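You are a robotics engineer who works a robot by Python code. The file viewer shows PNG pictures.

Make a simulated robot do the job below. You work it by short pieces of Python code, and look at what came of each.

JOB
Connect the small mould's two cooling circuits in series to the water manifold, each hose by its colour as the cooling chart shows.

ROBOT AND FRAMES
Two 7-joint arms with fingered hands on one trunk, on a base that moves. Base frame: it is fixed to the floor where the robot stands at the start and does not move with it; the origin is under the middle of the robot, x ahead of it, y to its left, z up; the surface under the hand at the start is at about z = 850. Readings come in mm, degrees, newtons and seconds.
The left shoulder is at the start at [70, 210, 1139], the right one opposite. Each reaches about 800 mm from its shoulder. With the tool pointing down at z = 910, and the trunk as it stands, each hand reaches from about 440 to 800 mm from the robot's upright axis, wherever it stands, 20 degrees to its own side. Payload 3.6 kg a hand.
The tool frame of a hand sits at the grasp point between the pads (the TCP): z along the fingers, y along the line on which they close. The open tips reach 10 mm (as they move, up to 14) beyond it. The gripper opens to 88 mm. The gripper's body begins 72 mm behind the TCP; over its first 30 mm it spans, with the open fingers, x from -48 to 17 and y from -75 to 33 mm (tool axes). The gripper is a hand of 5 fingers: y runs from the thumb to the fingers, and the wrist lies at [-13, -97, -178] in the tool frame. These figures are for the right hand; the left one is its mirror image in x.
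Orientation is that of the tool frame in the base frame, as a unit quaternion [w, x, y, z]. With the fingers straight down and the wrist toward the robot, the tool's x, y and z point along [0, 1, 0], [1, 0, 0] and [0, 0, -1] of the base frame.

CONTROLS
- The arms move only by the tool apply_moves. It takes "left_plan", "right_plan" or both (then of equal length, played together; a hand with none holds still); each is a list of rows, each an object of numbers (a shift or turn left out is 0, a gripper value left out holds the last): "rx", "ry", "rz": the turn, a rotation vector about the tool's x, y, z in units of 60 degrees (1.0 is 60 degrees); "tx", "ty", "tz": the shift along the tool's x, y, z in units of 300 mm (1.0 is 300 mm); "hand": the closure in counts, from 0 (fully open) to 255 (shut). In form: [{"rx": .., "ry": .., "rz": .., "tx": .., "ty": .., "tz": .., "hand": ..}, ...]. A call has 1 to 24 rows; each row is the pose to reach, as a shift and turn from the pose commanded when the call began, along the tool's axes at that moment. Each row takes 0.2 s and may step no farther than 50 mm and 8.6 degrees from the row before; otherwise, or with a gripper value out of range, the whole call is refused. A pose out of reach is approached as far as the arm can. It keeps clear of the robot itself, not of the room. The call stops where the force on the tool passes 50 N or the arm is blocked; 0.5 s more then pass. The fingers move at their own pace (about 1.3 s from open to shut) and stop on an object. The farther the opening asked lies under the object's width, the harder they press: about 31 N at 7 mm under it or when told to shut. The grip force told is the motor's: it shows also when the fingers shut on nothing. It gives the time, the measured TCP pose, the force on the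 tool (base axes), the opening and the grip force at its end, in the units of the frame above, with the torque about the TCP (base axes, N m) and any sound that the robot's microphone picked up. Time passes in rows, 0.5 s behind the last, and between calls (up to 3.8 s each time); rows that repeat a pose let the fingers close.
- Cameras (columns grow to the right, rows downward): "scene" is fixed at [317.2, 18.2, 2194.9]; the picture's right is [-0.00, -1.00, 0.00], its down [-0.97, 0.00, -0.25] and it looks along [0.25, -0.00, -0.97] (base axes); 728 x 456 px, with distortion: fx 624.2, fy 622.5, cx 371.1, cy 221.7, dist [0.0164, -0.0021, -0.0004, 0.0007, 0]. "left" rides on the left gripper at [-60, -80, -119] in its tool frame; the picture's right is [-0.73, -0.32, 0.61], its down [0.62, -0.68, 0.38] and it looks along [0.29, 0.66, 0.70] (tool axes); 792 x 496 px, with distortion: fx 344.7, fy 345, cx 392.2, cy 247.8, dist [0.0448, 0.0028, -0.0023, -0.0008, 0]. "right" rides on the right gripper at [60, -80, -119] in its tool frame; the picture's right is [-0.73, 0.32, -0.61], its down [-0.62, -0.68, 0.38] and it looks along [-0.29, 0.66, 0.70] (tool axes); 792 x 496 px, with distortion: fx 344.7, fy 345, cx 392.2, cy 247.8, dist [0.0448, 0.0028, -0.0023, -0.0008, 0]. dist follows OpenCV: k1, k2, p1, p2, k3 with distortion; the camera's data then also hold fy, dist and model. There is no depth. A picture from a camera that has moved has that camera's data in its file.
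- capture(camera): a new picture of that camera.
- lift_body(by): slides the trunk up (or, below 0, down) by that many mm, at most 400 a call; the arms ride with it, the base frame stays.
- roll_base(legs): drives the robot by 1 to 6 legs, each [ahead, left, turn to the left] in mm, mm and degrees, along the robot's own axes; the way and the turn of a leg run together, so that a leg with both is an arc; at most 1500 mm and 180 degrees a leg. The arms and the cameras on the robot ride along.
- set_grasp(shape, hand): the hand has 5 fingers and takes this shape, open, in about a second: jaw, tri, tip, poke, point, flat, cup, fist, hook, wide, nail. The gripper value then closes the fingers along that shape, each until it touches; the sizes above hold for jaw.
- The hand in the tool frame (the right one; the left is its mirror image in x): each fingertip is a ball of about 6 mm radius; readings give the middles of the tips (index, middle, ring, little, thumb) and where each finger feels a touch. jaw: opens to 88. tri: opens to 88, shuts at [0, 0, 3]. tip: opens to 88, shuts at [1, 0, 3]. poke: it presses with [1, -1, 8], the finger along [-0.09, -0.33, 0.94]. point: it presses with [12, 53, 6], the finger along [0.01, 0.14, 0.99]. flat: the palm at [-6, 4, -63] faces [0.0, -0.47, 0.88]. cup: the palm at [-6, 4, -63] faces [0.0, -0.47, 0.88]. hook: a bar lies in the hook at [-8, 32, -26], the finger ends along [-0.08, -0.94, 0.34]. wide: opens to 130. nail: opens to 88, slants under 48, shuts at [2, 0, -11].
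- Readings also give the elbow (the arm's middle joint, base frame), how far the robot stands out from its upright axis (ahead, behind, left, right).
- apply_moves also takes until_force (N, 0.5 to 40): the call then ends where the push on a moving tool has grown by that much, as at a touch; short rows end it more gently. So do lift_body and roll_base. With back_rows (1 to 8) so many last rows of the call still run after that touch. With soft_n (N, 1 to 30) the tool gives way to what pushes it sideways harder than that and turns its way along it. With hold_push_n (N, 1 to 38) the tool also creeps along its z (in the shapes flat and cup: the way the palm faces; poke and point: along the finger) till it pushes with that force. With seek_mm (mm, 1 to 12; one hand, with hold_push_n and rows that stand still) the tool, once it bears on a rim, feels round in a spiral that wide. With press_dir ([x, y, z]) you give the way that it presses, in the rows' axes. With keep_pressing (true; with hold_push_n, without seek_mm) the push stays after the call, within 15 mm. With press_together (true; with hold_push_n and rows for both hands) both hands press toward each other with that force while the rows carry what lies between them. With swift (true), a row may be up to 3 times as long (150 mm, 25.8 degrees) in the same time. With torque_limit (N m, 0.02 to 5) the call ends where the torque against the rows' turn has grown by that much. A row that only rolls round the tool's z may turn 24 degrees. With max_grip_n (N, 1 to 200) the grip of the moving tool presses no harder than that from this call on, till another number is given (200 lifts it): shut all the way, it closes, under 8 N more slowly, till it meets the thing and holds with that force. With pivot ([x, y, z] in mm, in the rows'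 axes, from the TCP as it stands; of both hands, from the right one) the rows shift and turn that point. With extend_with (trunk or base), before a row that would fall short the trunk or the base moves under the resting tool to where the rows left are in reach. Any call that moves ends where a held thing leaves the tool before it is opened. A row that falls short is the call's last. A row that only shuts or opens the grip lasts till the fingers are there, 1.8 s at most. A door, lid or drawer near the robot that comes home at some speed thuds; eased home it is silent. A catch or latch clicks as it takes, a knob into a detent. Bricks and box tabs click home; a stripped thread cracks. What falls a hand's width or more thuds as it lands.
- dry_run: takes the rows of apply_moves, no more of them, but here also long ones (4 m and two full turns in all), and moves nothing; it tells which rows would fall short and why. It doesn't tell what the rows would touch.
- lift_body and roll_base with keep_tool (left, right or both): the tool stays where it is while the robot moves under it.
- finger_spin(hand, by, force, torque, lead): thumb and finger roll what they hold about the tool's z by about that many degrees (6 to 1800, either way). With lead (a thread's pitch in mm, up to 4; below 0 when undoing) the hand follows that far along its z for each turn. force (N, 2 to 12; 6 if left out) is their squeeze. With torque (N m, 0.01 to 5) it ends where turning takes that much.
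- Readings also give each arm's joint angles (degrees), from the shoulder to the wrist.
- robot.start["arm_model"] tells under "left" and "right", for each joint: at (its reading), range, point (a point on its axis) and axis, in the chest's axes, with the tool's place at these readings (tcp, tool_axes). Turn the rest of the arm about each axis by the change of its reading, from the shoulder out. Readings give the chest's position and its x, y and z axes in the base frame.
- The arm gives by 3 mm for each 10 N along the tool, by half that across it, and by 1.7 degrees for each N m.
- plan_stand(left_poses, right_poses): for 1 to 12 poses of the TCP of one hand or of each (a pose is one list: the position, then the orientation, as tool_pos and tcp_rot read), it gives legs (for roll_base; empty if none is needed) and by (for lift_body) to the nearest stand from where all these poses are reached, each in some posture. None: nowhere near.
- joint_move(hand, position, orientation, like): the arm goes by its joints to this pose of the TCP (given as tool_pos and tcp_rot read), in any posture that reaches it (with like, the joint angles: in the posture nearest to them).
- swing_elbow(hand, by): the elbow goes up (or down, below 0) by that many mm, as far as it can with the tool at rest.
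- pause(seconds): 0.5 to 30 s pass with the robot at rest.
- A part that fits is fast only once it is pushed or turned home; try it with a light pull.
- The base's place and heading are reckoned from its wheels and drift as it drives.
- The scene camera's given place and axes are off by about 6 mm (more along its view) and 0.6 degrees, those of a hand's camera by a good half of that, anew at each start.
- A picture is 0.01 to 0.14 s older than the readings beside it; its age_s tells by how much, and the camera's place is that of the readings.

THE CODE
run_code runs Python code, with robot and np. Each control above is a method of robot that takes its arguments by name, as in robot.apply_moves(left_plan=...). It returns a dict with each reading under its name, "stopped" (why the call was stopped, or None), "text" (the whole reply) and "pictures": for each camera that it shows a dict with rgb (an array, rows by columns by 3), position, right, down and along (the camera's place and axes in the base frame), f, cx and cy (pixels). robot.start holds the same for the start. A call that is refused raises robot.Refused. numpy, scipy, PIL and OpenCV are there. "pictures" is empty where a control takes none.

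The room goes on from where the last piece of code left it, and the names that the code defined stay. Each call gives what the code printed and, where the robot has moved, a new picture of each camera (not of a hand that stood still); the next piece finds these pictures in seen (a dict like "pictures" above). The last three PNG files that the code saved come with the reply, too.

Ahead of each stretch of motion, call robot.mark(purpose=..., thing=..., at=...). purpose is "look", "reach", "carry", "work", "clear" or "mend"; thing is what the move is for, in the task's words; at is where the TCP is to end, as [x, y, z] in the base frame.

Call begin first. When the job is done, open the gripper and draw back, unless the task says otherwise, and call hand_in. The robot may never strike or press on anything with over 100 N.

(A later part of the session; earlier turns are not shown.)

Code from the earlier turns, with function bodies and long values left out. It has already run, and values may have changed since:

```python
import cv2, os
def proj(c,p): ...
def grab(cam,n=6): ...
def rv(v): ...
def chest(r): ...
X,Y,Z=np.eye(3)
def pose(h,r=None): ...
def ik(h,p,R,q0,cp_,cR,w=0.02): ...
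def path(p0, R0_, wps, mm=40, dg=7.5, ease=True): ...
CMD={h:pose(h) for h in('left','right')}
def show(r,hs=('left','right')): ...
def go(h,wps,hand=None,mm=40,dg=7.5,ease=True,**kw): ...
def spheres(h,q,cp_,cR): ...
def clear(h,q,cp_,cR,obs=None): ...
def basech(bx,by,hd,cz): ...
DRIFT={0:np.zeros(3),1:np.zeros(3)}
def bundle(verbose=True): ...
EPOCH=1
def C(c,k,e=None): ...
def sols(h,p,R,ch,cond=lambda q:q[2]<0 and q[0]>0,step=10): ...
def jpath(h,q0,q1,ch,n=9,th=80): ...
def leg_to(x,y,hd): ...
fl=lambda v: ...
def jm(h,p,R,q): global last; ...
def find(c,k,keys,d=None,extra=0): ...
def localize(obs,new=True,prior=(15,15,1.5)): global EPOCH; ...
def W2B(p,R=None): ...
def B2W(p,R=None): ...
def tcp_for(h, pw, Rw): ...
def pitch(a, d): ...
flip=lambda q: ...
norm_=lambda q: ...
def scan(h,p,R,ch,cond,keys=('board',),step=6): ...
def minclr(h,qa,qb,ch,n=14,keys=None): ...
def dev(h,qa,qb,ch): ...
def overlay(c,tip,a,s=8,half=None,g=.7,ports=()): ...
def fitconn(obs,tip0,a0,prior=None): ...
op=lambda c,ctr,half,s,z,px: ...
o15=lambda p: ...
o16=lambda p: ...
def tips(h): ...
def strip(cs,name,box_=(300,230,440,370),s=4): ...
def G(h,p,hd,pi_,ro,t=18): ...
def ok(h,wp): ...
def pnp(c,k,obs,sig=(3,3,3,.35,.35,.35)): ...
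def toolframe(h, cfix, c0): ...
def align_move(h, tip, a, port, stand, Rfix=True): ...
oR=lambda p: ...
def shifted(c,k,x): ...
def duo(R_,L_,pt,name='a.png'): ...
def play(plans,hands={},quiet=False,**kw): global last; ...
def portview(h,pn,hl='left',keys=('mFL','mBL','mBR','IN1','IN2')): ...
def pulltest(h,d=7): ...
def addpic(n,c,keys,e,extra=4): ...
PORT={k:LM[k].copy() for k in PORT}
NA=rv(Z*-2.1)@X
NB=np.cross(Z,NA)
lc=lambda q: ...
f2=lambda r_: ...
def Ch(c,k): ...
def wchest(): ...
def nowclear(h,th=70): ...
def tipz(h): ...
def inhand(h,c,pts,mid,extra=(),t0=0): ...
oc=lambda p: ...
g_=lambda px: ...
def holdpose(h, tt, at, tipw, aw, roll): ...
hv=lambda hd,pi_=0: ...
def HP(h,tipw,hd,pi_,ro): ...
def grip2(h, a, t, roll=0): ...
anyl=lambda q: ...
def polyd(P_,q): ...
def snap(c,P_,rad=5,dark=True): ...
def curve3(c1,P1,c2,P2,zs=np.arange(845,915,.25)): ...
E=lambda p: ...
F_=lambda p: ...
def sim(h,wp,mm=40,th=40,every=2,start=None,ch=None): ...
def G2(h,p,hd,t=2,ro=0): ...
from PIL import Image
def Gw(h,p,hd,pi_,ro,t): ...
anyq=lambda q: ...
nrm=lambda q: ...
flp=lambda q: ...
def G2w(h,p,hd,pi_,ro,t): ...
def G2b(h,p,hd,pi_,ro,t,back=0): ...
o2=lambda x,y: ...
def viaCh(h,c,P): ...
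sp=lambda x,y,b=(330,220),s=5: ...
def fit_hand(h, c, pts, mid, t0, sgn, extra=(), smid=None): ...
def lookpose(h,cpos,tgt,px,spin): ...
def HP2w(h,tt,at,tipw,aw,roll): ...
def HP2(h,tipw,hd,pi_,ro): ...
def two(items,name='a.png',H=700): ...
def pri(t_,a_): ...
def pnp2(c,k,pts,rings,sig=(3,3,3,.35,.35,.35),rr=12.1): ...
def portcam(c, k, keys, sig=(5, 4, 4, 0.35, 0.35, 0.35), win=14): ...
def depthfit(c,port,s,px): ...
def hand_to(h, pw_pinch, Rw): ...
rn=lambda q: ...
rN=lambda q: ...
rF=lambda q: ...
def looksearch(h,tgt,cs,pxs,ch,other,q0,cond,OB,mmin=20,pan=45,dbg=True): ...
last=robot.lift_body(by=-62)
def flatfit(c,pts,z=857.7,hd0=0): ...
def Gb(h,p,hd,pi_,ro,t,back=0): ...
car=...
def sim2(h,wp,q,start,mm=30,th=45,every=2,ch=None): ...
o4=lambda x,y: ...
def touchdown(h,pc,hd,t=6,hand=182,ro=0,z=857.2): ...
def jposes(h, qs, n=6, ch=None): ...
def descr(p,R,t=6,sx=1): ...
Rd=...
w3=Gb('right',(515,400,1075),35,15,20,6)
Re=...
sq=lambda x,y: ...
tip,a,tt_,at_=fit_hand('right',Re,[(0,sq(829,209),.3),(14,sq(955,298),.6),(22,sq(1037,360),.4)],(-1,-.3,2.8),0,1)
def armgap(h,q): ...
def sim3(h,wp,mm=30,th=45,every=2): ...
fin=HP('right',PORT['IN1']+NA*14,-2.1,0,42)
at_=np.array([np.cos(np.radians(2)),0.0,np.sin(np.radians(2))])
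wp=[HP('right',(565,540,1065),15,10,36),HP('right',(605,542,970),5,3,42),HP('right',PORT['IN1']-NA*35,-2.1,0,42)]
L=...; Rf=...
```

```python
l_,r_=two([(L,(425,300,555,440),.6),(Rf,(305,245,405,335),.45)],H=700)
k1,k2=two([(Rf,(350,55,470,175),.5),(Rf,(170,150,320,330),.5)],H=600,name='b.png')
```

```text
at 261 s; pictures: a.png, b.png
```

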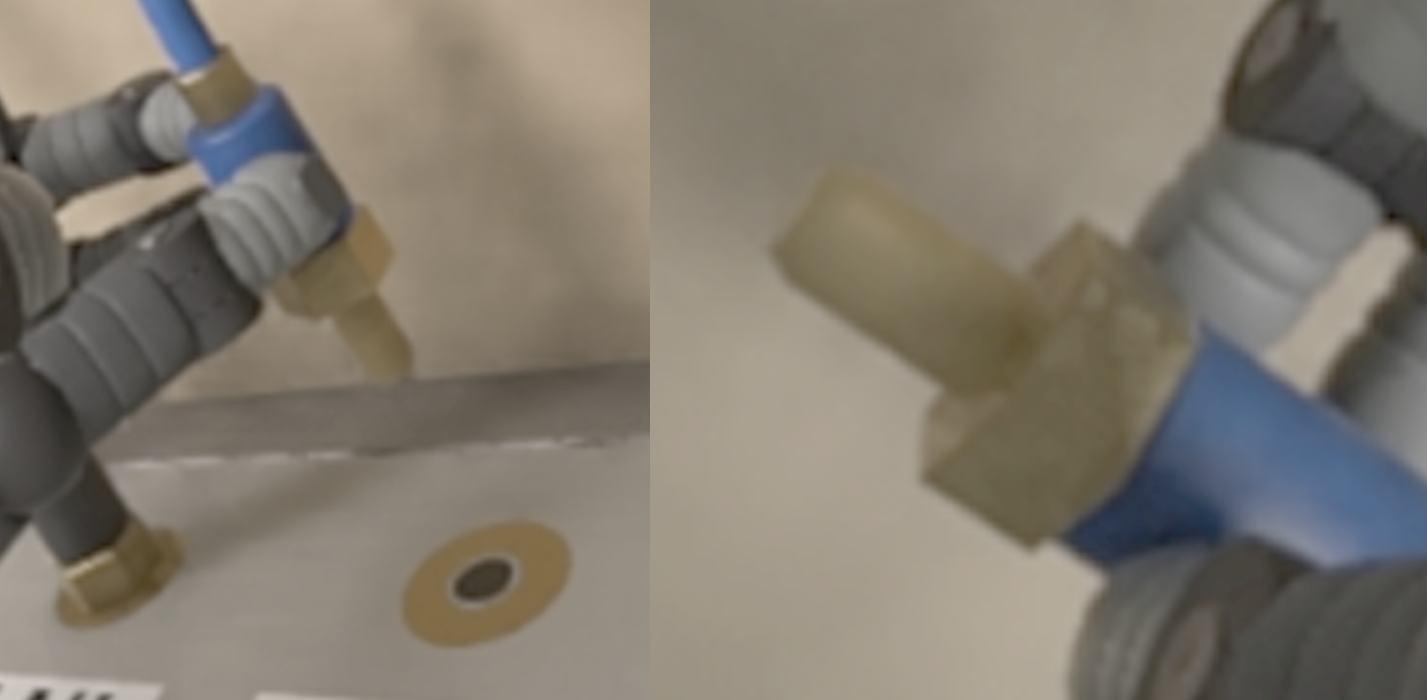

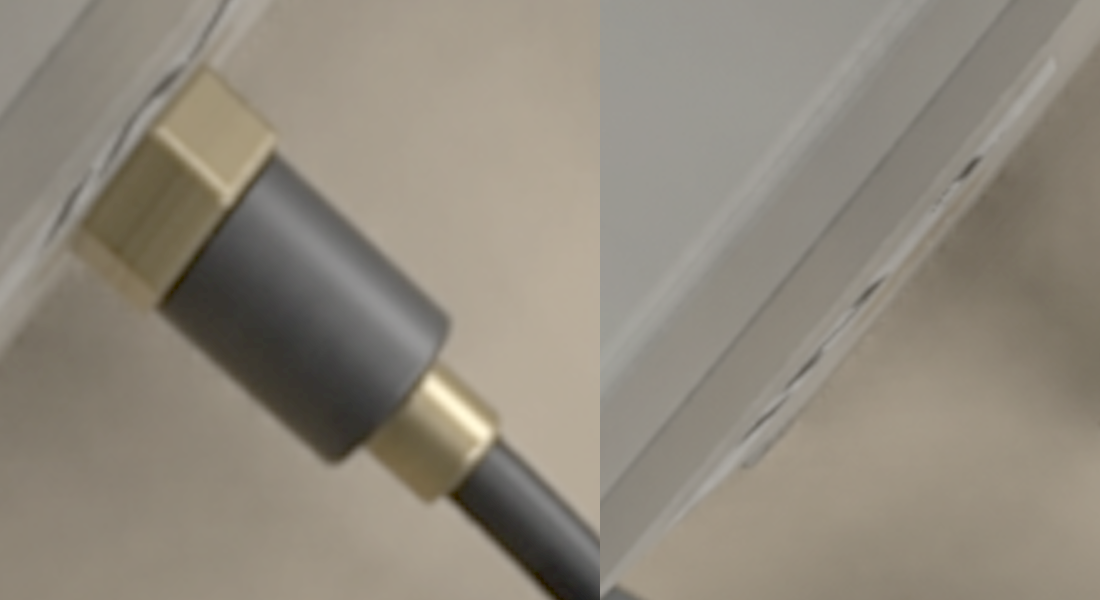

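```python
seat=lambda n,s:PORT[n]+NA*(13.6-s)
cR=pnp2(Rf,'R',[(seat('IN2',14),k1(138,153)),(seat('IN2',22),k1(218,227)),(seat('IN2',42),k1(392,395)),(seat('IN2',50),k1(465,464)),(seat('OUT1',50),np.array([545.5,17.5]))],[],sig=(5,5,3,.35,.35,.35))
print('IN1 pred',proj(cR,PORT['IN1']),'seen',k2(922,245))
cL=pnp2(L,'L',[('IN1',l_(484,579)),('IN2',l_(120,578)),('FLOW',np.array([305.5,414.])),('RET',np.array([283.,414.]))],[('IN1',[l_(*p) for p in[(402,603),(450,647),(572,560),(522,520)]])],sig=(6,6,5,.35,.35,.35),rr=12.25)
HT={'right':toolframe('right',cR,Ch(Rf,'R'))};m=HT['right'][0]+HT['right'][1]@np.array([-1,-.3,2.8])
obs=[(cR,0,r_(799,208),.3),(cR,14,r_(998,345),.6),(cR,22,r_(1128,430),.4),(cL,0,l_(399,371),.4),(cL,7,l_(372,333),.4),(cL,42,l_(234,122),.3),(cL,50,l_(206,68),.3)]
tip,a=fitconn(obs,PORT['IN1']-NA*35,NA,lambda t_,a_:((m-t_)-a_*((m-t_)@a_))/3);d=tip-PORT['IN1'];print('along',d@NA,'left',d@NB,'up',d[2])
print('in tool',HT['right'][1].T@(tip-HT['right'][0]),(HT['right'][1].T@a).round(3).tolist())
Image.fromarray(np.hstack([overlay(cL,tip,a,ports=[PORT['IN1']],g=.6),overlay(cR,tip,a,g=.45)])).save('a.png')
```

```text
R shift [3.12, 2.5, 1.77, -0.41, -0.08, -0.18] res [ 2.9  0.1 -0.8 -0.4  0.4  2.3 -3.8 -0.5  0.2 -0.2]
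IN1 pred [267.8 220.7] seen [266.6 223.5]
L shift [1.35, 1.75, -0.41, 0.11, -0.12, -0.03] res [ 0.5  1.3 -0.2 -2.5 -3.4 -0.1  2.1  0.3  0.1  0.9  0.5  0.6]
tip [629.3 549.4 896.3] heading -0.9 pitch -2.8 res [ 0.4 -0.8  0.8  1.2 -4.7  0.1 -0.6  1.4 -0.8 -1.  -0.2 -2.9 -2.3  0.8  0.   0.3  0.7]
along -30.707801131325173 left 3.360995796337576 up -2.1180369333685576
in tool [31.7  2.4  6.6] [0.996, 0.018, 0.086]
at 261 s; pictures: a.png
```

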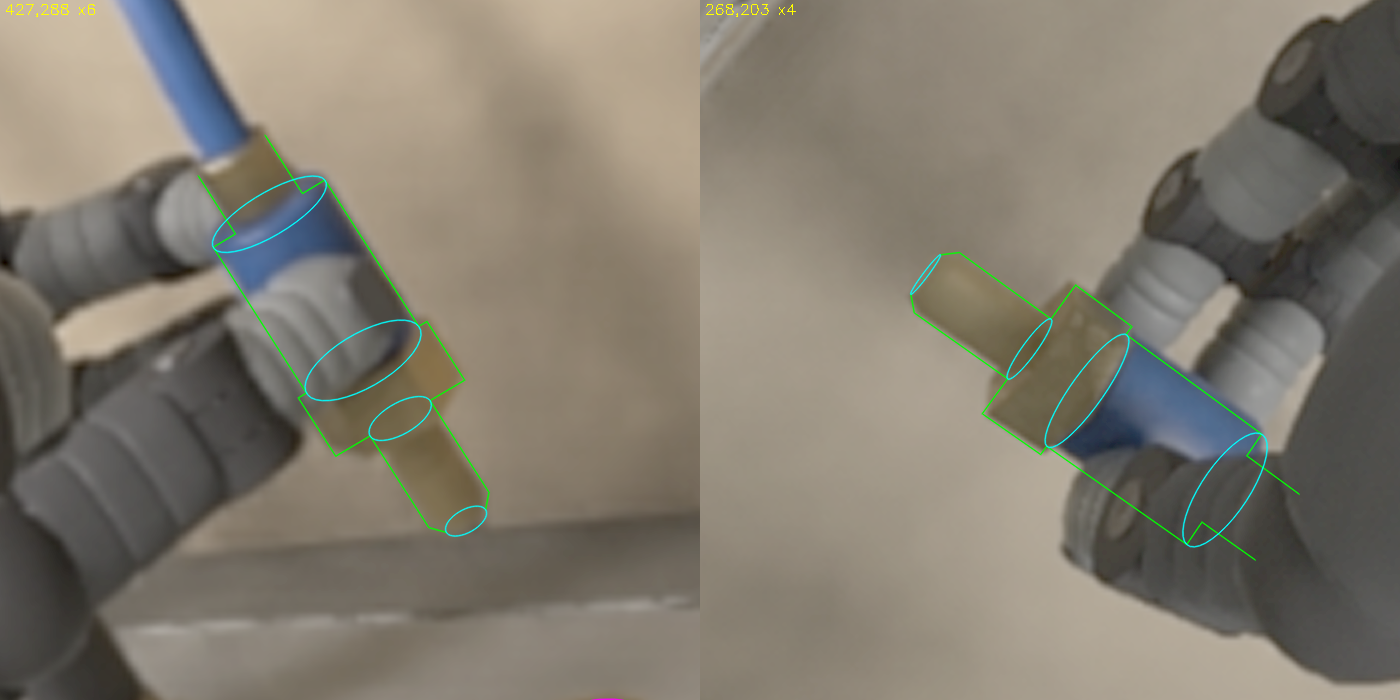

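```python
Rg=grab('right',24)
o=[]
for n in('IN1','IN2'):
    u=np.linspace(-25,25,900);v=np.linspace(-6,6,216);P=PORT[n]+(-u[None,:,None])*NB+(-v[:,None,None])*NA
    px=proj(cR,P.reshape(-1,3)).reshape(216,900,2).astype(np.float32);im=cv2.remap(Rg['rgb'],px[...,0],px[...,1],cv2.INTER_CUBIC).astype(float)
    sat=(im[...,0]-im[...,2])/(im.sum(2)/3+1);s8=np.clip((sat-.05)*600,0,255).astype(np.uint8);a8=np.clip(im*2.2,0,255).astype(np.uint8)
    for x in(-12.25,0,12.25):
        cv2.line(a8,(int((x+25)*18),0),(int((x+25)*18),40),(255,0,255),1);cv2.line(s8,(int((x+25)*18),0),(int((x+25)*18),40),255,1)
    o+=[a8,np.dstack([s8]*3)]
Image.fromarray(np.vstack(o)).save('a.png')
```

```text
at 261 s; pictures: a.png
```

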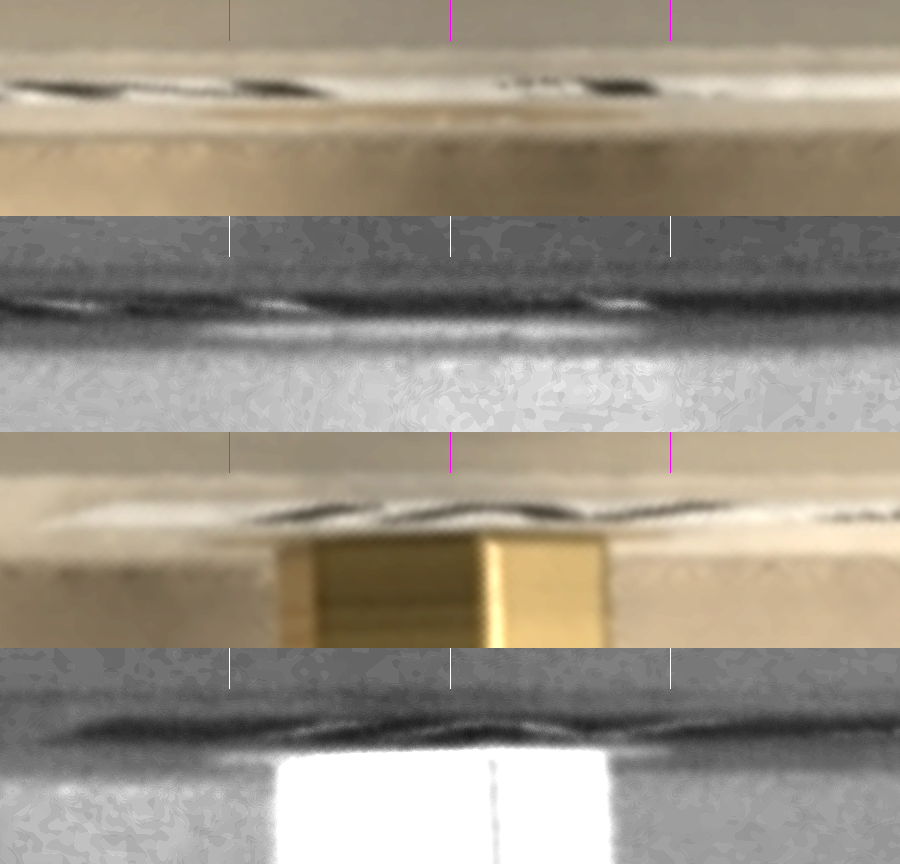

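```python
p1_=proj(cR,PORT['IN1']+NB*1.55-NA*.3);p2_=proj(cR,PORT['IN2']+NB*.45)
cR=pnp2(Rf,'R',[('IN1',p1_),('IN1',p1_),('IN2',p2_),(seat('IN2',22),k1(218,227)),(seat('IN2',42),k1(392,395))],[],sig=(5,5,4,.35,.35,.35))
HT={'right':toolframe('right',cR,Ch(Rf,'R'))};m=HT['right'][0]+HT['right'][1]@np.array([-1,-.3,2.8])
obs=[(cR,0,r_(799,208),.3),(cR,14,r_(998,345),.6),(cR,22,r_(1128,430),.6),(cL,0,l_(399,371),.4),(cL,7,l_(372,333),.4),(cL,42,l_(234,122),.3),(cL,50,l_(206,68),.3)]
tip,a=fitconn(obs,PORT['IN1']-NA*35,NA,lambda t_,a_:((m-t_)-a_*((m-t_)@a_))/3);d=tip-PORT['IN1'];print('along',d@NA,'left',d@NB,'up',d[2])
print('in tool',HT['right'][1].T@(tip-HT['right'][0]),(HT['right'][1].T@a).round(3).tolist())
NAb=rv(Z*-DRIFT[EPOCH][2])@NA
tg=align_move('right',tip,a,PORT['IN1'],3.5)
sim3('right',[tg,(tg[0]+NAb*25,tg[1])],mm=15,every=1)
if ok('right',[tg,(tg[0]+NAb*22,tg[1])]):
    go('right',[tg],mm=8,dg=3,quiet=True);show(last,['right']);tips('right')
    Rf=grab('right',6);L=grab('left',8)
    l_,r_=two([(L,(440,320,560,440),.6),(Rf,(285,215,405,335),.45)],H=700)
```

```text
R shift [3.49, 0.52, -0.7, -0.08, -0.02, -0.57] res [ 0.1 -0.2  0.1 -0.2 -0.2 -2.7 -2.   0.5  2.   4.4]
tip [629.9 548.3 895.1] heading -1.0 pitch -2.7 res [-0.6 -0.7  0.9  1.2 -2.8  0.  -0.7  1.  -0.8 -1.3  0.5 -2.4 -1.4  1.4  0.   0.4  0.4]
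along -30.039872659038405 left 2.328662202409249 up -3.347350935954182
in tool [31.9  1.8  5.7] [0.996, 0.011, 0.089]
[599. 556. 901.] [  71.   15. -109.   47.  -88.   55.  -22.] 0 {'mould': (21, 'cam')} (61, 'hand', 'hand')
[612. 555. 902.] [  71.   14. -109.   44.  -88.   55.  -23.] 0 {'mould': (23, 'cam')} (69, 'hand', 'hand')
[625. 554. 902.] [  70.   12. -108.   39.  -87.   55.  -27.] 0 {'mould': (21, 'hand')} (76, 'wrist', 'hand')
[637. 554. 902.] [  69.    9. -106.   30.  -85.   56.  -33.] 0 {'mould': (8, 'hand')} (84, 'wrist', 'hand')
[644. 554. 902.] [  68.    6. -104.   23.  -84.   57.  -38.] 0 {'mould': (1, 'hand')} (89, 'wrist', 'hand')
t 263.8 stopped: None base [4.6, 343.9, 29.8] chest [8.2, 342.9, 1347.7]
  right [617.6, 551.9, 901.8] F [0.7, -0.8, -0.9] T [0.0, 0.03, 0.02] w 11.5 g 11.6 q [71.2, 14.0, -108.9, 44.3, -88.9, 54.2, -22.6] el [439.3, 295.4, 1239.9]
  | right_touch: [[6.9, 6.9, 3.5], [-6.1, 6.6, 1.7], -, -, [-0.2, -9.7, 3.3]]
  | right joints allow a turn about the tool's z of: [20.0, -70.0]
  tips [7.0, 11.5, 3.0] [-7.4, 9.3, 1.9] [0.4, -12.6, 3.5] touch [[6.9, 6.9, 3.5], [-6.1, 6.6, 1.7], None, None, [-0.2, -9.7, 3.3]] w 11.5 g 11.6
at 264 s; pictures: scene, right, a.png
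```

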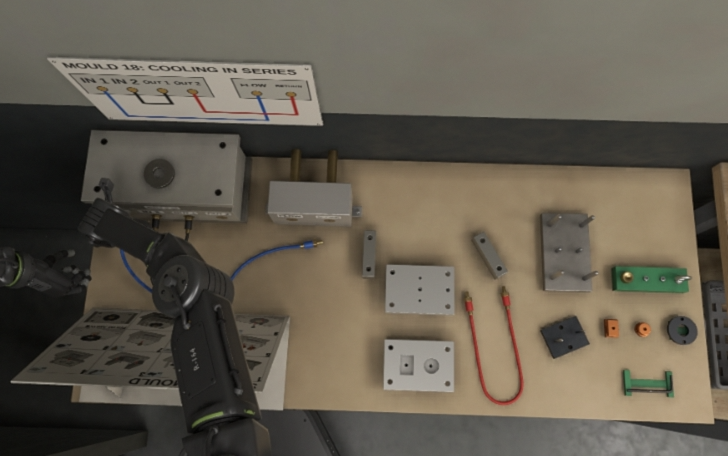

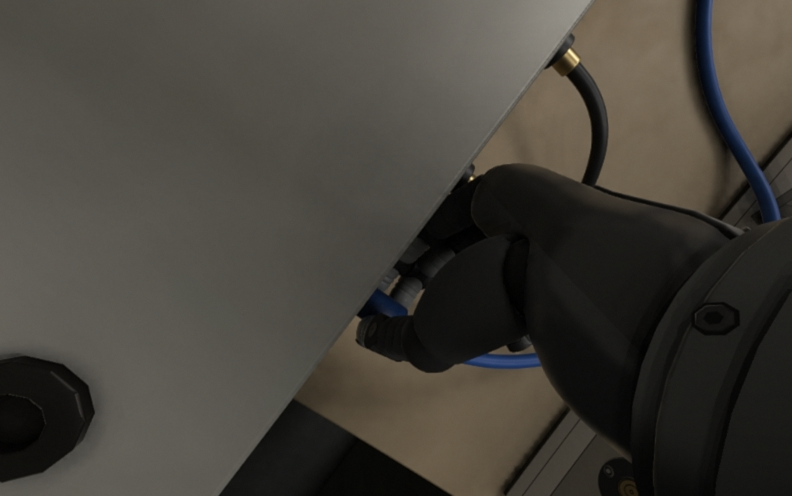

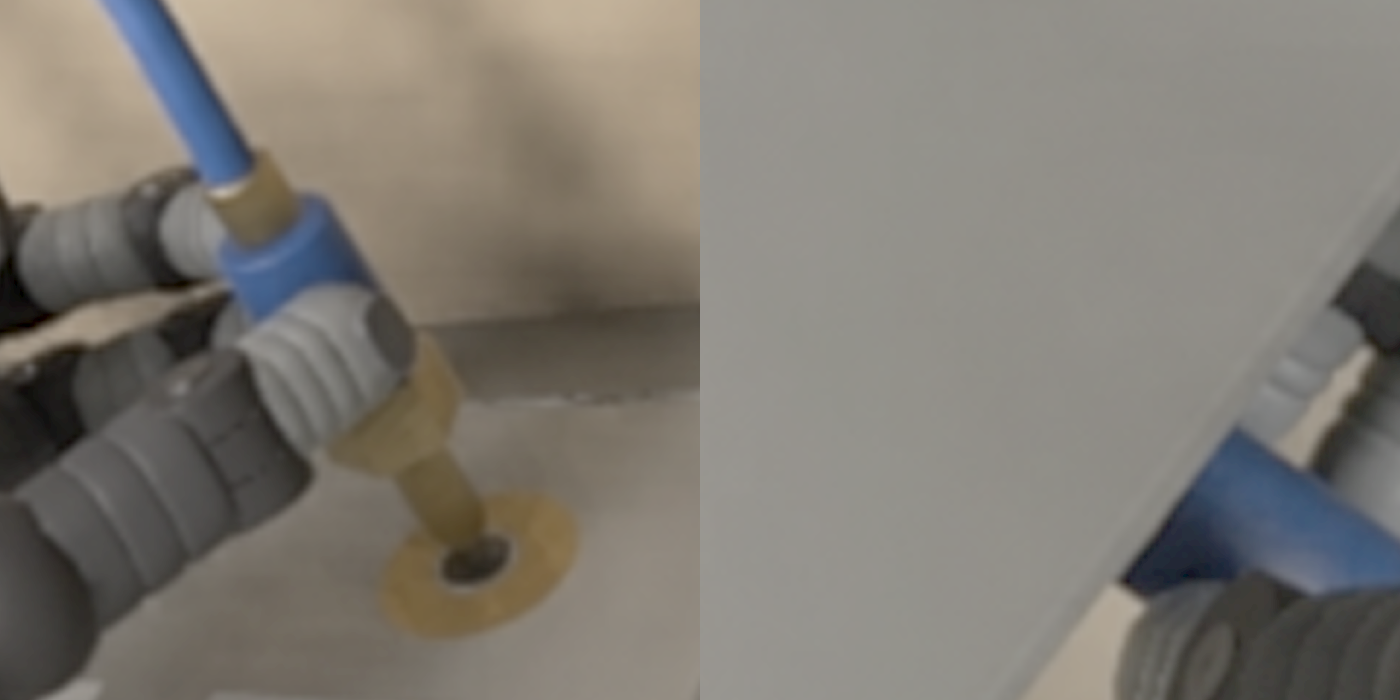

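```python
p,R=CMD['right'];p=p+Z*.3;pA=pose('right')[0]
robot.mark(purpose='work',thing='blue hose coupling into IN 1',at=fl(p+NAb*17))
play({'right':[(p+NAb*1.5*k,R) for k in range(1,12)]},quiet=True,until_force=6);show(last,['right']);tips('right');print('advanced',(pose('right')[0]-pA)@NAb)
L=grab('left',6);l_,=two([(L,(440,320,560,440),.6)],H=700)
```

```text
t 266.4 stopped: stopped in row 10 (right hand): the force on the tool changed by as much as was asked; the commanded pose now lies on the row's line, as far along as the tool got base [4.7, 343.9, 29.8] chest [8.2, 343.0, 1347.7]
  right [629.3, 552.0, 901.8] F [-0.8, 0.7, 0.1] T [0.03, -0.02, 0.01] w 11.3 g 11.8 q [70.3, 12.1, -107.6, 38.6, -87.3, 54.9, -26.9] el [434.7, 301.3, 1239.3]
  | right_touch: [[6.8, 6.3, 2.1], [-7.3, 7.0, 1.7], -, -, [-1.5, -9.1, 3.2]]
  | right joints allow a turn about the tool's z of: [10.0, -70.0]
  | stopped in row 10 (right hand): the force on the tool changed by as much as was asked; the commanded pose now lies on the row's line, as far along as the tool got
  tips [7.0, 11.5, 3.0] [-8.0, 11.3, 2.5] [-0.7, -11.7, 1.8] touch [[6.8, 6.3, 2.1], [-7.3, 7.0, 1.7], None, None, [-1.5, -9.1, 3.2]] w 11.3 g 11.8
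advanced 11.692769323563164
at 266 s; pictures: scene, right, a.png
```

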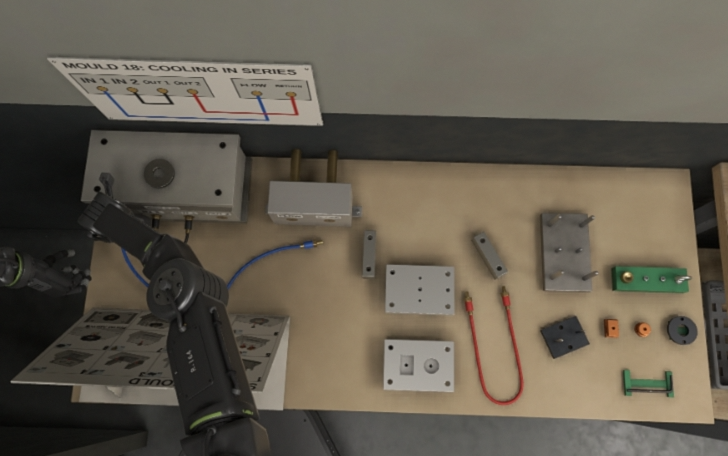

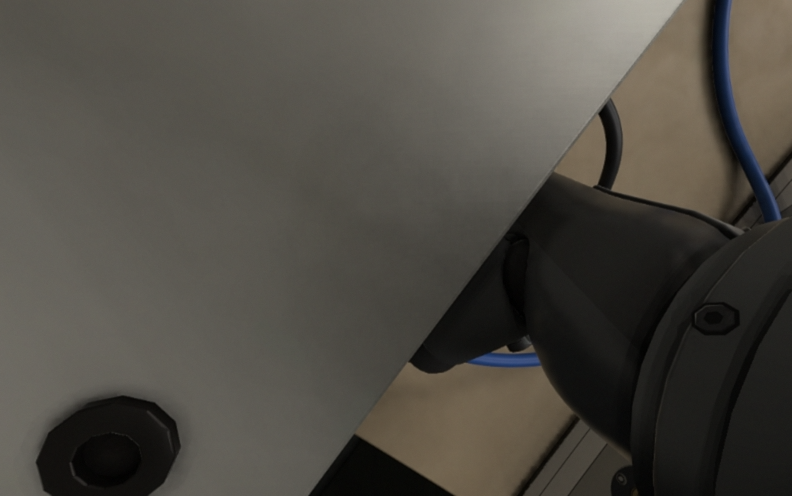

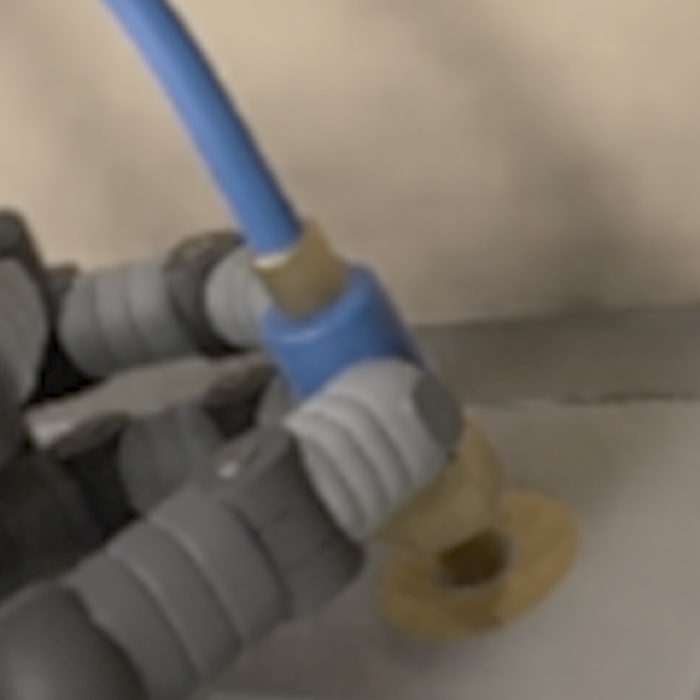

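```python
p,R=CMD['right'];p=pose('right')[0]
play({'right':[(p,R)]*2},{'right':188},quiet=True);tips('right')
La=grab('left',4)
p2=p-NAb*9.5
play({'right':[(p-NAb*5,R),(p2,R)]},quiet=True)
Lb=grab('left',4)
l_,l2_=two([(La,(440,320,560,440),.6),(Lb,(440,320,560,440),.6)],H=700)
```

```text
tips [7.2, 17.1, 2.3] [-7.7, 16.8, 2.9] [0.0, -18.2, 2.6] touch None w 23.6 g 0.0
at 269 s; pictures: scene, right, a.png
```

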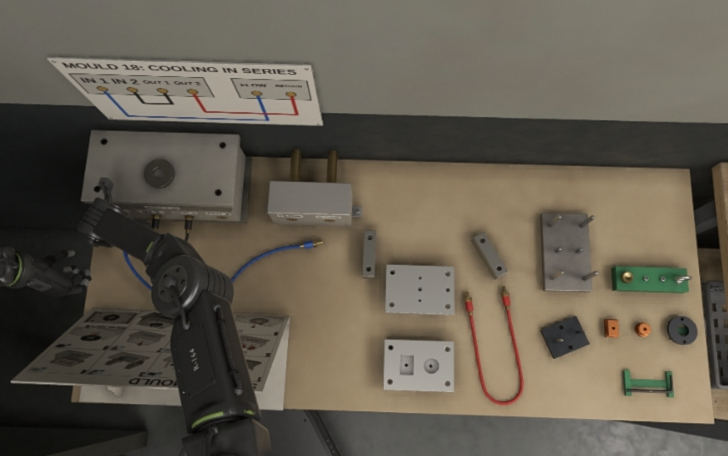

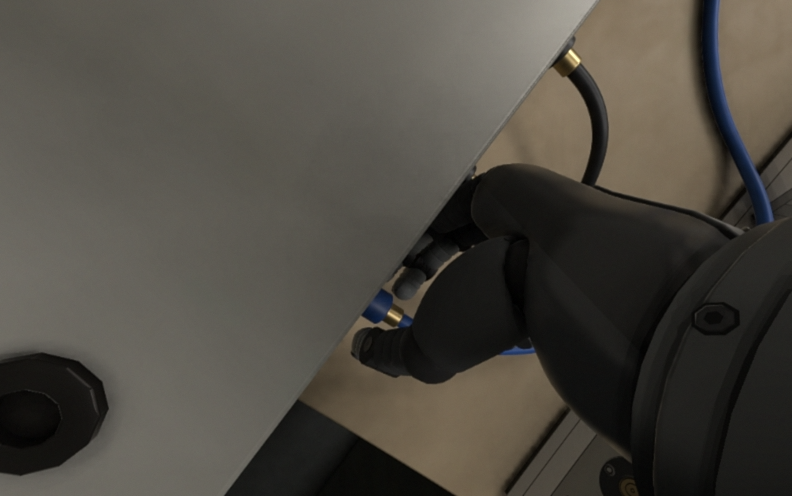

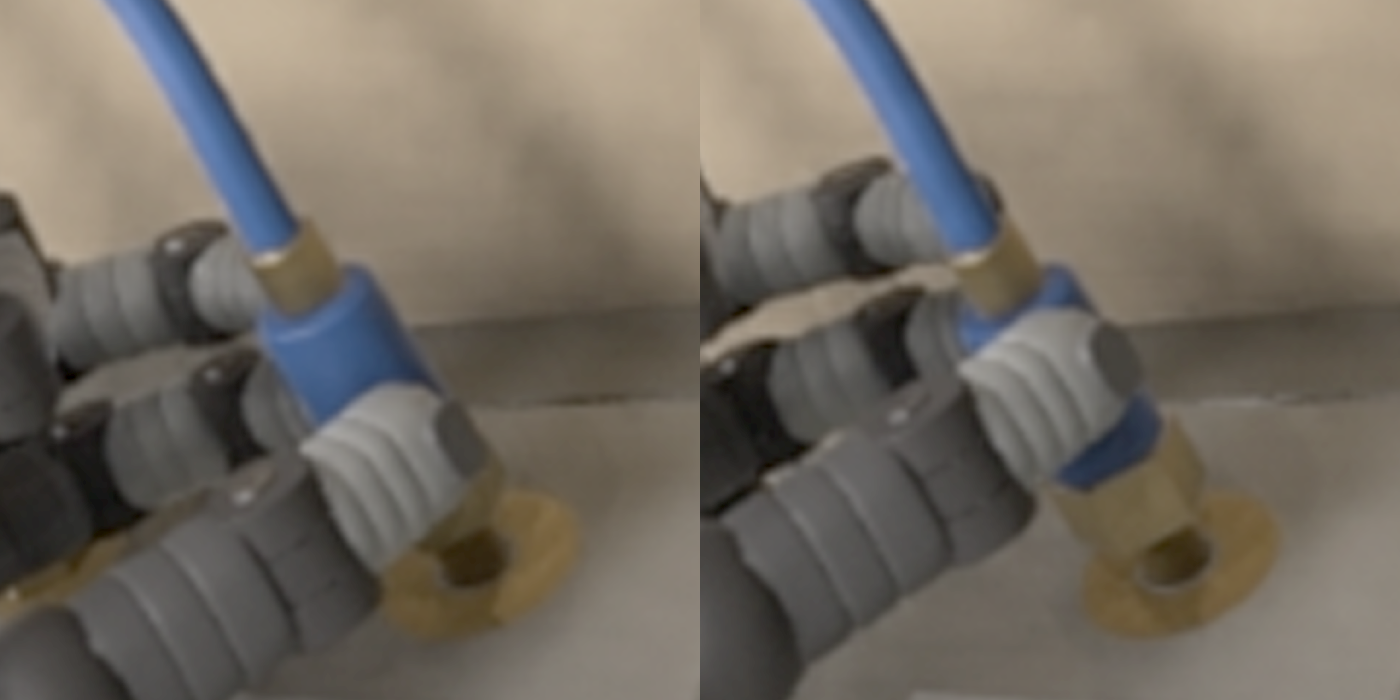

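```python
def presshome(h,grip=22,n=14,uf=26):
    p,R=CMD[h]
    play({h:[(p,R)]*3},{h:255},quiet=True,max_grip_n=grip);tips(h);print(last[h+'_contact_force'])
    pB=pose(h)[0]
    play({h:[(p+NAb*1.5*k,R) for k in range(1,n+1)]},quiet=True,until_force=uf);show(last,[h]);tips(h);print('advanced',(pose(h)[0]-pB)@NAb)
presshome('right')
L=grab('left',6);l_,=two([(L,(440,320,560,440),.6)],H=700)
```

```text
tips [8.9, 12.2, 2.2] [-7.1, 10.3, 2.6] [0.6, -9.9, 2.4] touch [[9.9, 9.5, 2.9], [-6.8, 6.2, 3.3], None, None, [0.0, -5.3, 2.1]] w 8.7 g 21.9
[-0.1, -2.2, 0.0]
t 274.1 stopped: stopped in row 14 (right hand): the force on the tool changed by as much as was asked; the commanded pose now lies on the row's line, as far along as the tool got base [4.8, 344.0, 29.8] chest [6.3, 341.7, 1348.8]
  right [627.6, 553.3, 902.5] F [-12.2, 0.3, 2.5] T [0.02, 0.09, -0.05] w 7.6 g 22.0 q [69.6, 10.7, -106.6, 35.4, -86.1, 56.1, -29.6] el [432.0, 309.0, 1234.8]
  | right_touch: [[8.8, 7.6, 2.1], [-5.0, 7.7, 3.4], -, -, [-1.1, -6.8, 2.6]]
  | right joints allow a turn about the tool's z of: [10.0, -70.0]
  | heard: snap
  | stopped in row 14 (right hand): the force on the tool changed by as much as was asked; the commanded pose now lies on the row's line, as far along as the tool got
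  tips [9.7, 11.2, 3.3] [-5.5, 8.6, 1.5] [-1.2, -10.6, 2.4] touch [[8.8, 7.6, 2.1], [-5.0, 7.7, 3.4], None, None, [-1.1, -6.8, 2.6]] w 7.6 g 22.0
advanced 8.580137028721724
at 274 s; pictures: scene, right, a.png
```

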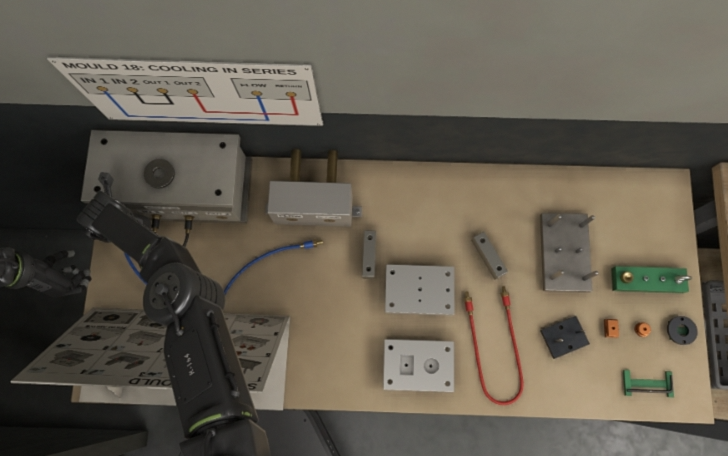

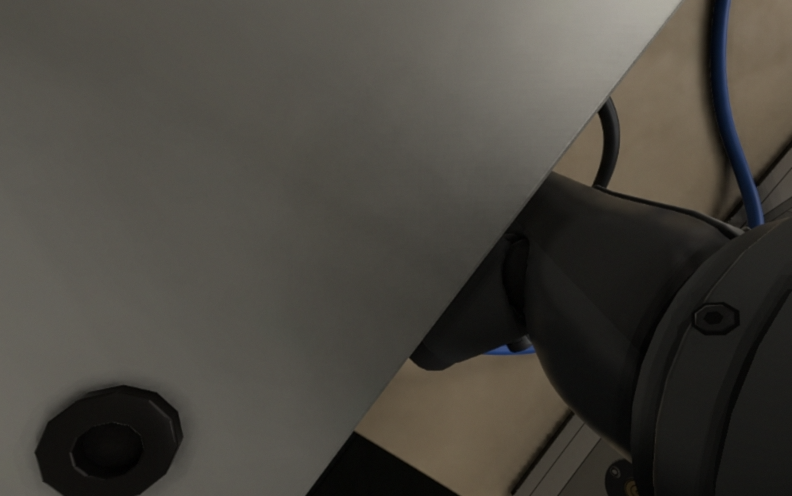

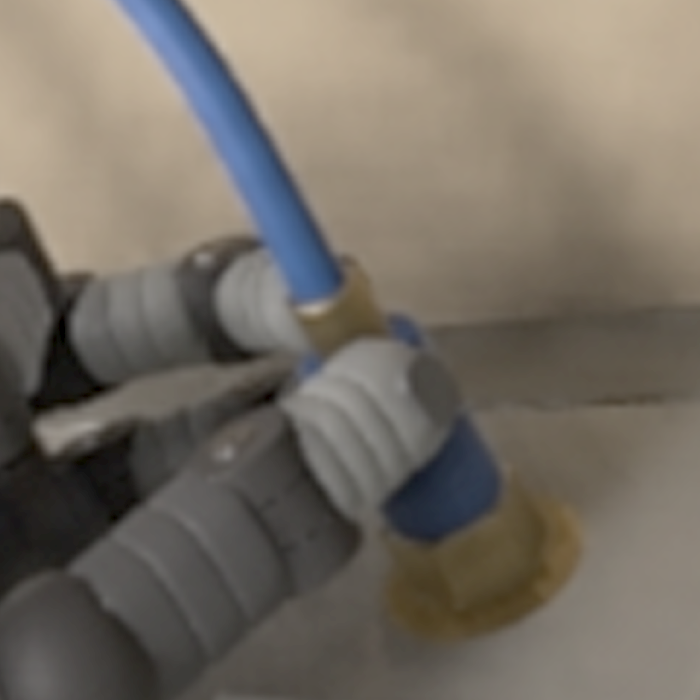

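```python
def pull_and_open(h,d,hand=165):
    p,R=CMD[h]
    robot.mark(purpose='work',thing='light pull on the coupling',at=fl(p-NAb*d))
    play({h:[(p-NAb*d*k,R) for k in(.3,.55,.8,1,1,1)]},quiet=True)
    print('pull',last[h+'_mean force'],pose(h)[0],last['stopped']);tips(h)
    c=grab('left' if h=='right' else 'right',4)
    p1=pose(h)[0];robot.mark(purpose='clear',thing='hose coupling',at=fl(p1+Z*80))
    play({h:[(p1,R)]*2},{h:hand},quiet=True,max_grip_n=12);tips(h);return c
La=pull_and_open('right',11)
p,R=CMD['right'];wp=[(p-R[:,2]*35-NAb*6,R),(p+[-45,-55,120],R)]
sim3('right',wp)
if ok('right',wp): go('right',wp,mm=25,quiet=True);show(last,['right'])
Lb=grab('left',4);two([(La,(440,320,560,440),.6),(Lb,(440,320,560,440),.6)],H=600)
```

```text
pull [10.36, 3.22, 0.53] [624.4 553.6 902.1] None
  tips [9.3, 12.3, 3.0] [-5.0, 8.6, 2.6] [1.1, -11.2, 1.6] touch [[10.6, 8.2, 4.0], [-5.5, 5.3, 3.0], None, None, [2.0, -6.7, 2.3]] w 7.3 g 21.9
  tips [6.6, 21.9, 2.8] [-7.8, 21.2, 3.5] [0.4, -22.9, 2.0] touch None w 32.4 g 0.0
[621. 545. 912.] [  72.   16. -109.   47.  -89.   55.  -22.] 0 {'mould': (24, 'hand')} (80, 'hand', 'hand')
[603. 520. 959.] [  80.   27. -111.   69.  -93.   57.  -11.] 0 {'mould': (41, 'hand')} (93, 'hand', 'hand')
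[ 584.  503. 1009.] [  86.   34. -111.   83.  -95.   61.   -4.] 0 {} (105, 'hand', 'hand')
t 279.2 stopped: None base [4.6, 343.9, 29.8] chest [8.6, 341.7, 1347.9]
  right [582.3, 499.2, 1022.1] F [-0.1, -0.7, 0.5] T [0.01, 0.01, 0.02] w 32.5 g 0.0 q [87.8, 35.5, -110.4, 86.2, -94.7, 63.0, -3.6] el [477.3, 189.9, 1327.7]
  | right joints allow a turn about the tool's z of: [300.0, -70.0]
at 279 s; pictures: scene, right, a.png
```

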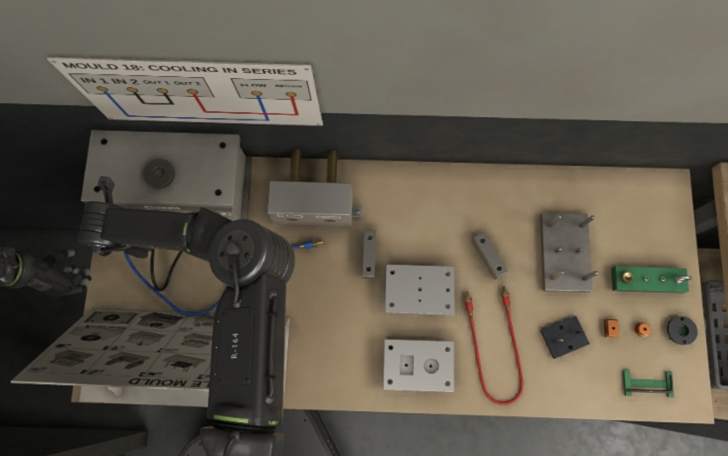

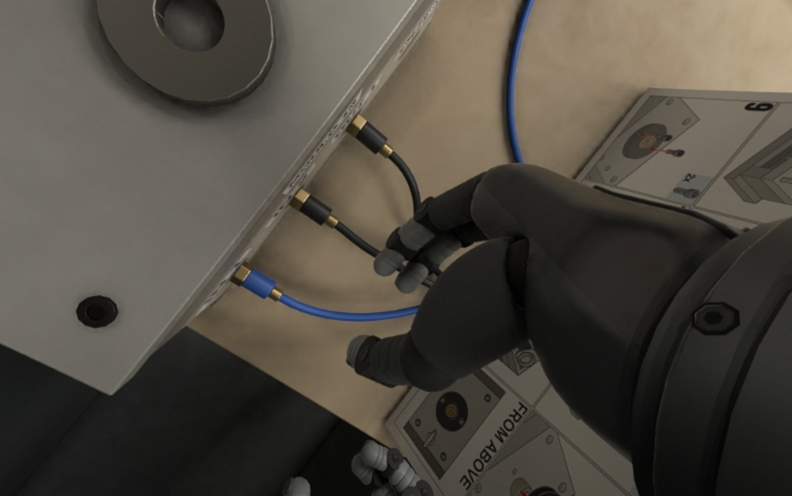

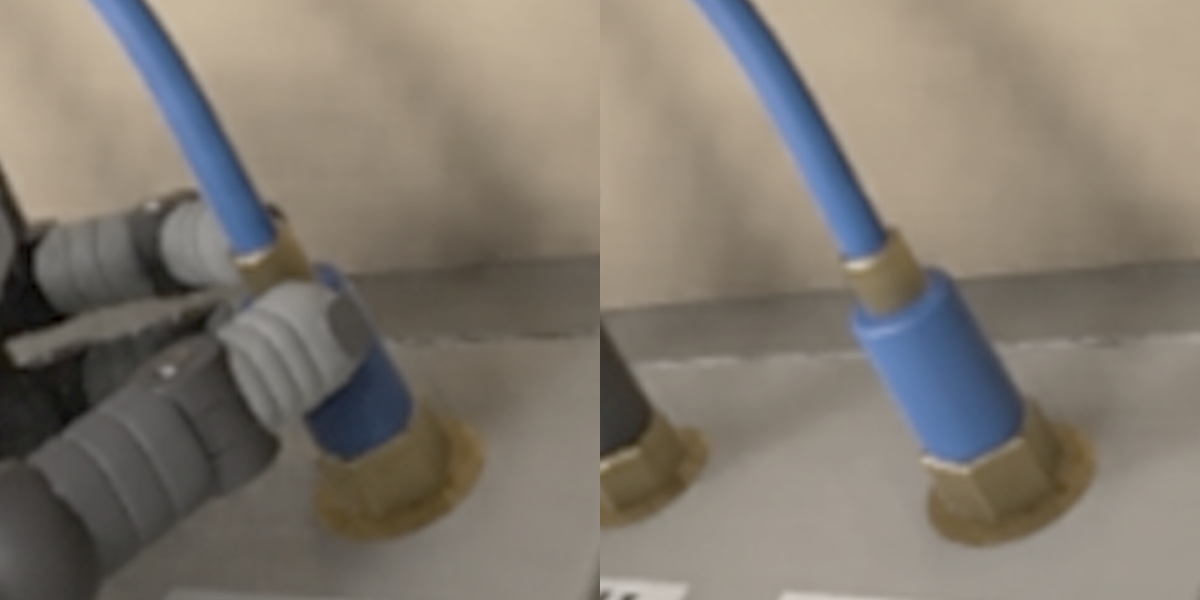

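```python
S=grab('scene',10);cS=C(S,'S')
s_,s2_=two([(S,(285,220,335,270),.7),(S,(455,275,525,325),.7)],H=600)
```

```text
at 279 s; pictures: a.png
```

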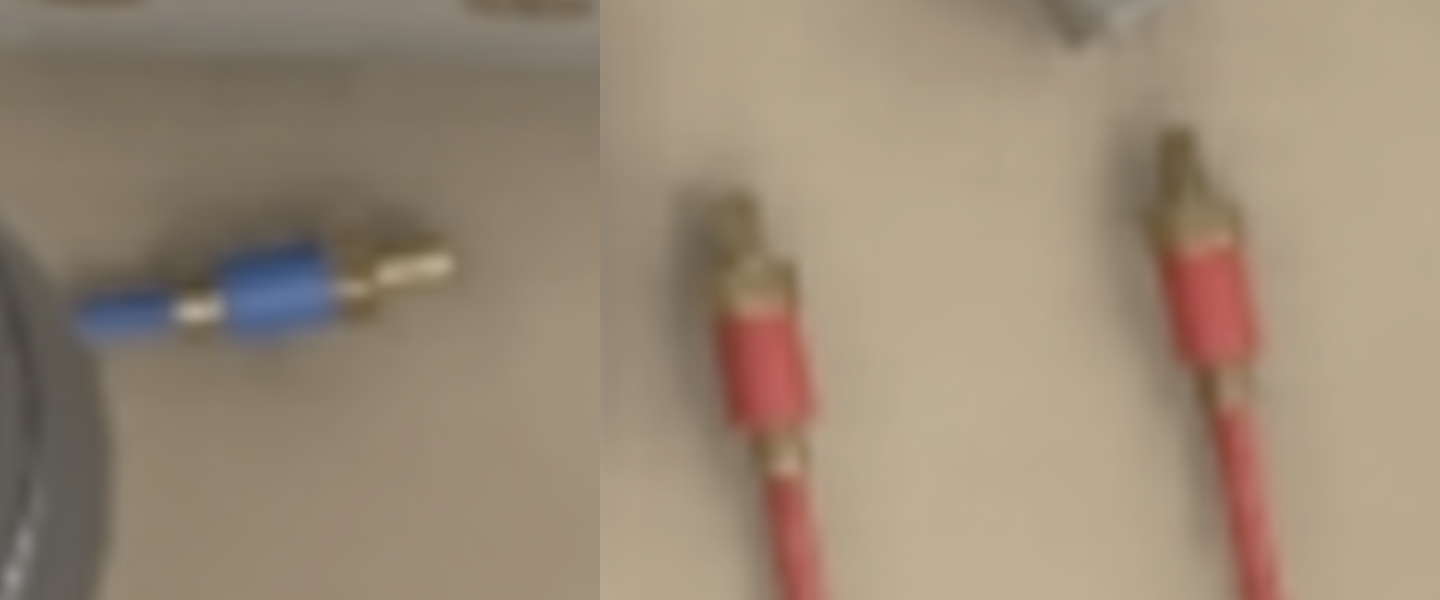

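```python
tB,aB=flatfit(cS,[(0,s_(457,256)),(22,s_(333,281)),(42,s_(221,301)),(50,s_(175,309))],hd0=-80)
tL,aL=flatfit(cS,[(0,s2_(733,191)),(22,s2_(756,308)),(42,s2_(772,428)),(50,s2_(782,474))],hd0=7)
tR,aR=flatfit(cS,[(0,s2_(1175,126)),(22,s2_(1200,243)),(42,s2_(1220,362)),(50,s2_(1230,408))],hd0=7)
hdo=lambda a:np.degrees(np.arctan2(a[1],a[0]))
pB_,pL_,pR_=tB-aB*32,tL-aL*32,tR-aR*32;print(pB_,pL_,pR_)
lN=lambda q:q[2]<0 and q[0]>-20 and q[5]<0
lA=lambda q:q[2]<0 and q[0]>-20
for b in[(9.5,100,0,1350),(9.5,50,-10,1350),(9.5,150,-15,1350),(9.5,0,0,1350),(9.5,100,-20,1350),(9.5,-50,0,1350)]:
    ch=basech(*b)
    r1=scan('left',*Gw('left',pB_,hdo(aB),0,0,6),ch,lA,('board',),10)
    r2=scan('left',*Gw('left',PORT['FLOW']-NA*20,-2.1,0,20,6),ch,lA,('board',),10)
    r3=scan('left',*Gw('left',PORT['FLOW']-NA*20,-2.1,0,35,6),ch,lA,('board',),10)
    print(b,'pick',f2(r1),'| 20',f2(r2),'| 35',f2(r3))
print(r1[4])
```

```text
tip [606.4 121.3 857.6] heading -79.3 pitch -0.2 res [-1.2  0.4 -0.2 -0.2  0.5 -0.1  1.  -0.1  0.  -0.1]
tip [ 496.3 -187.3  857.8] heading 7.1 pitch 0.2 res [ 0.2  0.  -0.3  1.2  0.3 -0.5 -0.2 -0.7  0.   0.1]
tip [ 507.6 -266.5  857.8] heading 7.7 pitch 0.2 res [ 0.2  0.1 -0.2  1.1  0.1 -0.5 -0.1 -0.7  0.   0.1]
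[600.5 152.8 857.7] [ 464.6 -191.3  857.7] [ 475.9 -270.8  857.7]
(9.5, 100, 0, 1350) pick m20 c60 [71, 8, -127, 61, 37, -41, 113] | 20 m17 c86 [73, -3, -125, 30, 93, -64, 133] | 35 m25 c88 [72, 7, -116, 40, 95, -56, 128]
(9.5, 50, -10, 1350) pick m29 c71 [68, 33, -118, 78, 24, -45, 115] | 20 m18 c132 [81, 23, -129, 60, 87, -58, 146] | 35 m29 c117 [76, 33, -117, 62, 90, -52, 136]
(9.5, 150, -15, 1350) pick m27 c86 [69, 24, -120, 74, 29, -52, 120] | 20 m18 c133 [80, 16, -129, 56, 91, -61, 153] | 35 m27 c126 [77, 27, -120, 62, -90, 52, -33]
(9.5, 0, 0, 1350) pick m21 c57 [72, 23, -126, 69, 30, -36, 111] | 20 m21 c103 [76, 13, -125, 45, 89, -60, 132] | 35 m24 c99 [76, 19, -123, 46, 103, -51, 120]
(9.5, 100, -20, 1350) pick m26 c86 [69, 39, -121, 84, 23, -51, 124] | 20 m18 c137 [78, 34, -121, 69, -102, 63, -24] | 35 m27 c138 [78, 42, -120, 72, -94, 49, -32]
(9.5, -50, 0, 1350) pick m13 c65 [76, 26, -134, 70, 27, -30, 118] | 20 m23 c101 [76, 19, -123, 47, 87, -58, 129] | 35 m27 c93 [75, 24, -120, 45, 103, -51, 113]
{'mould': (96, 'hand'), 'mani': (3, 'hand'), 'table': (25, 'hand'), 'wall': (171, 'hand'), 'board': (65, 'fore'), 'panel': (468, 'fore'), 'pins': (427, 'cam'), 'green': (564, 'cam')}
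at 279 s; pictures: none, as the robot has not moved
```

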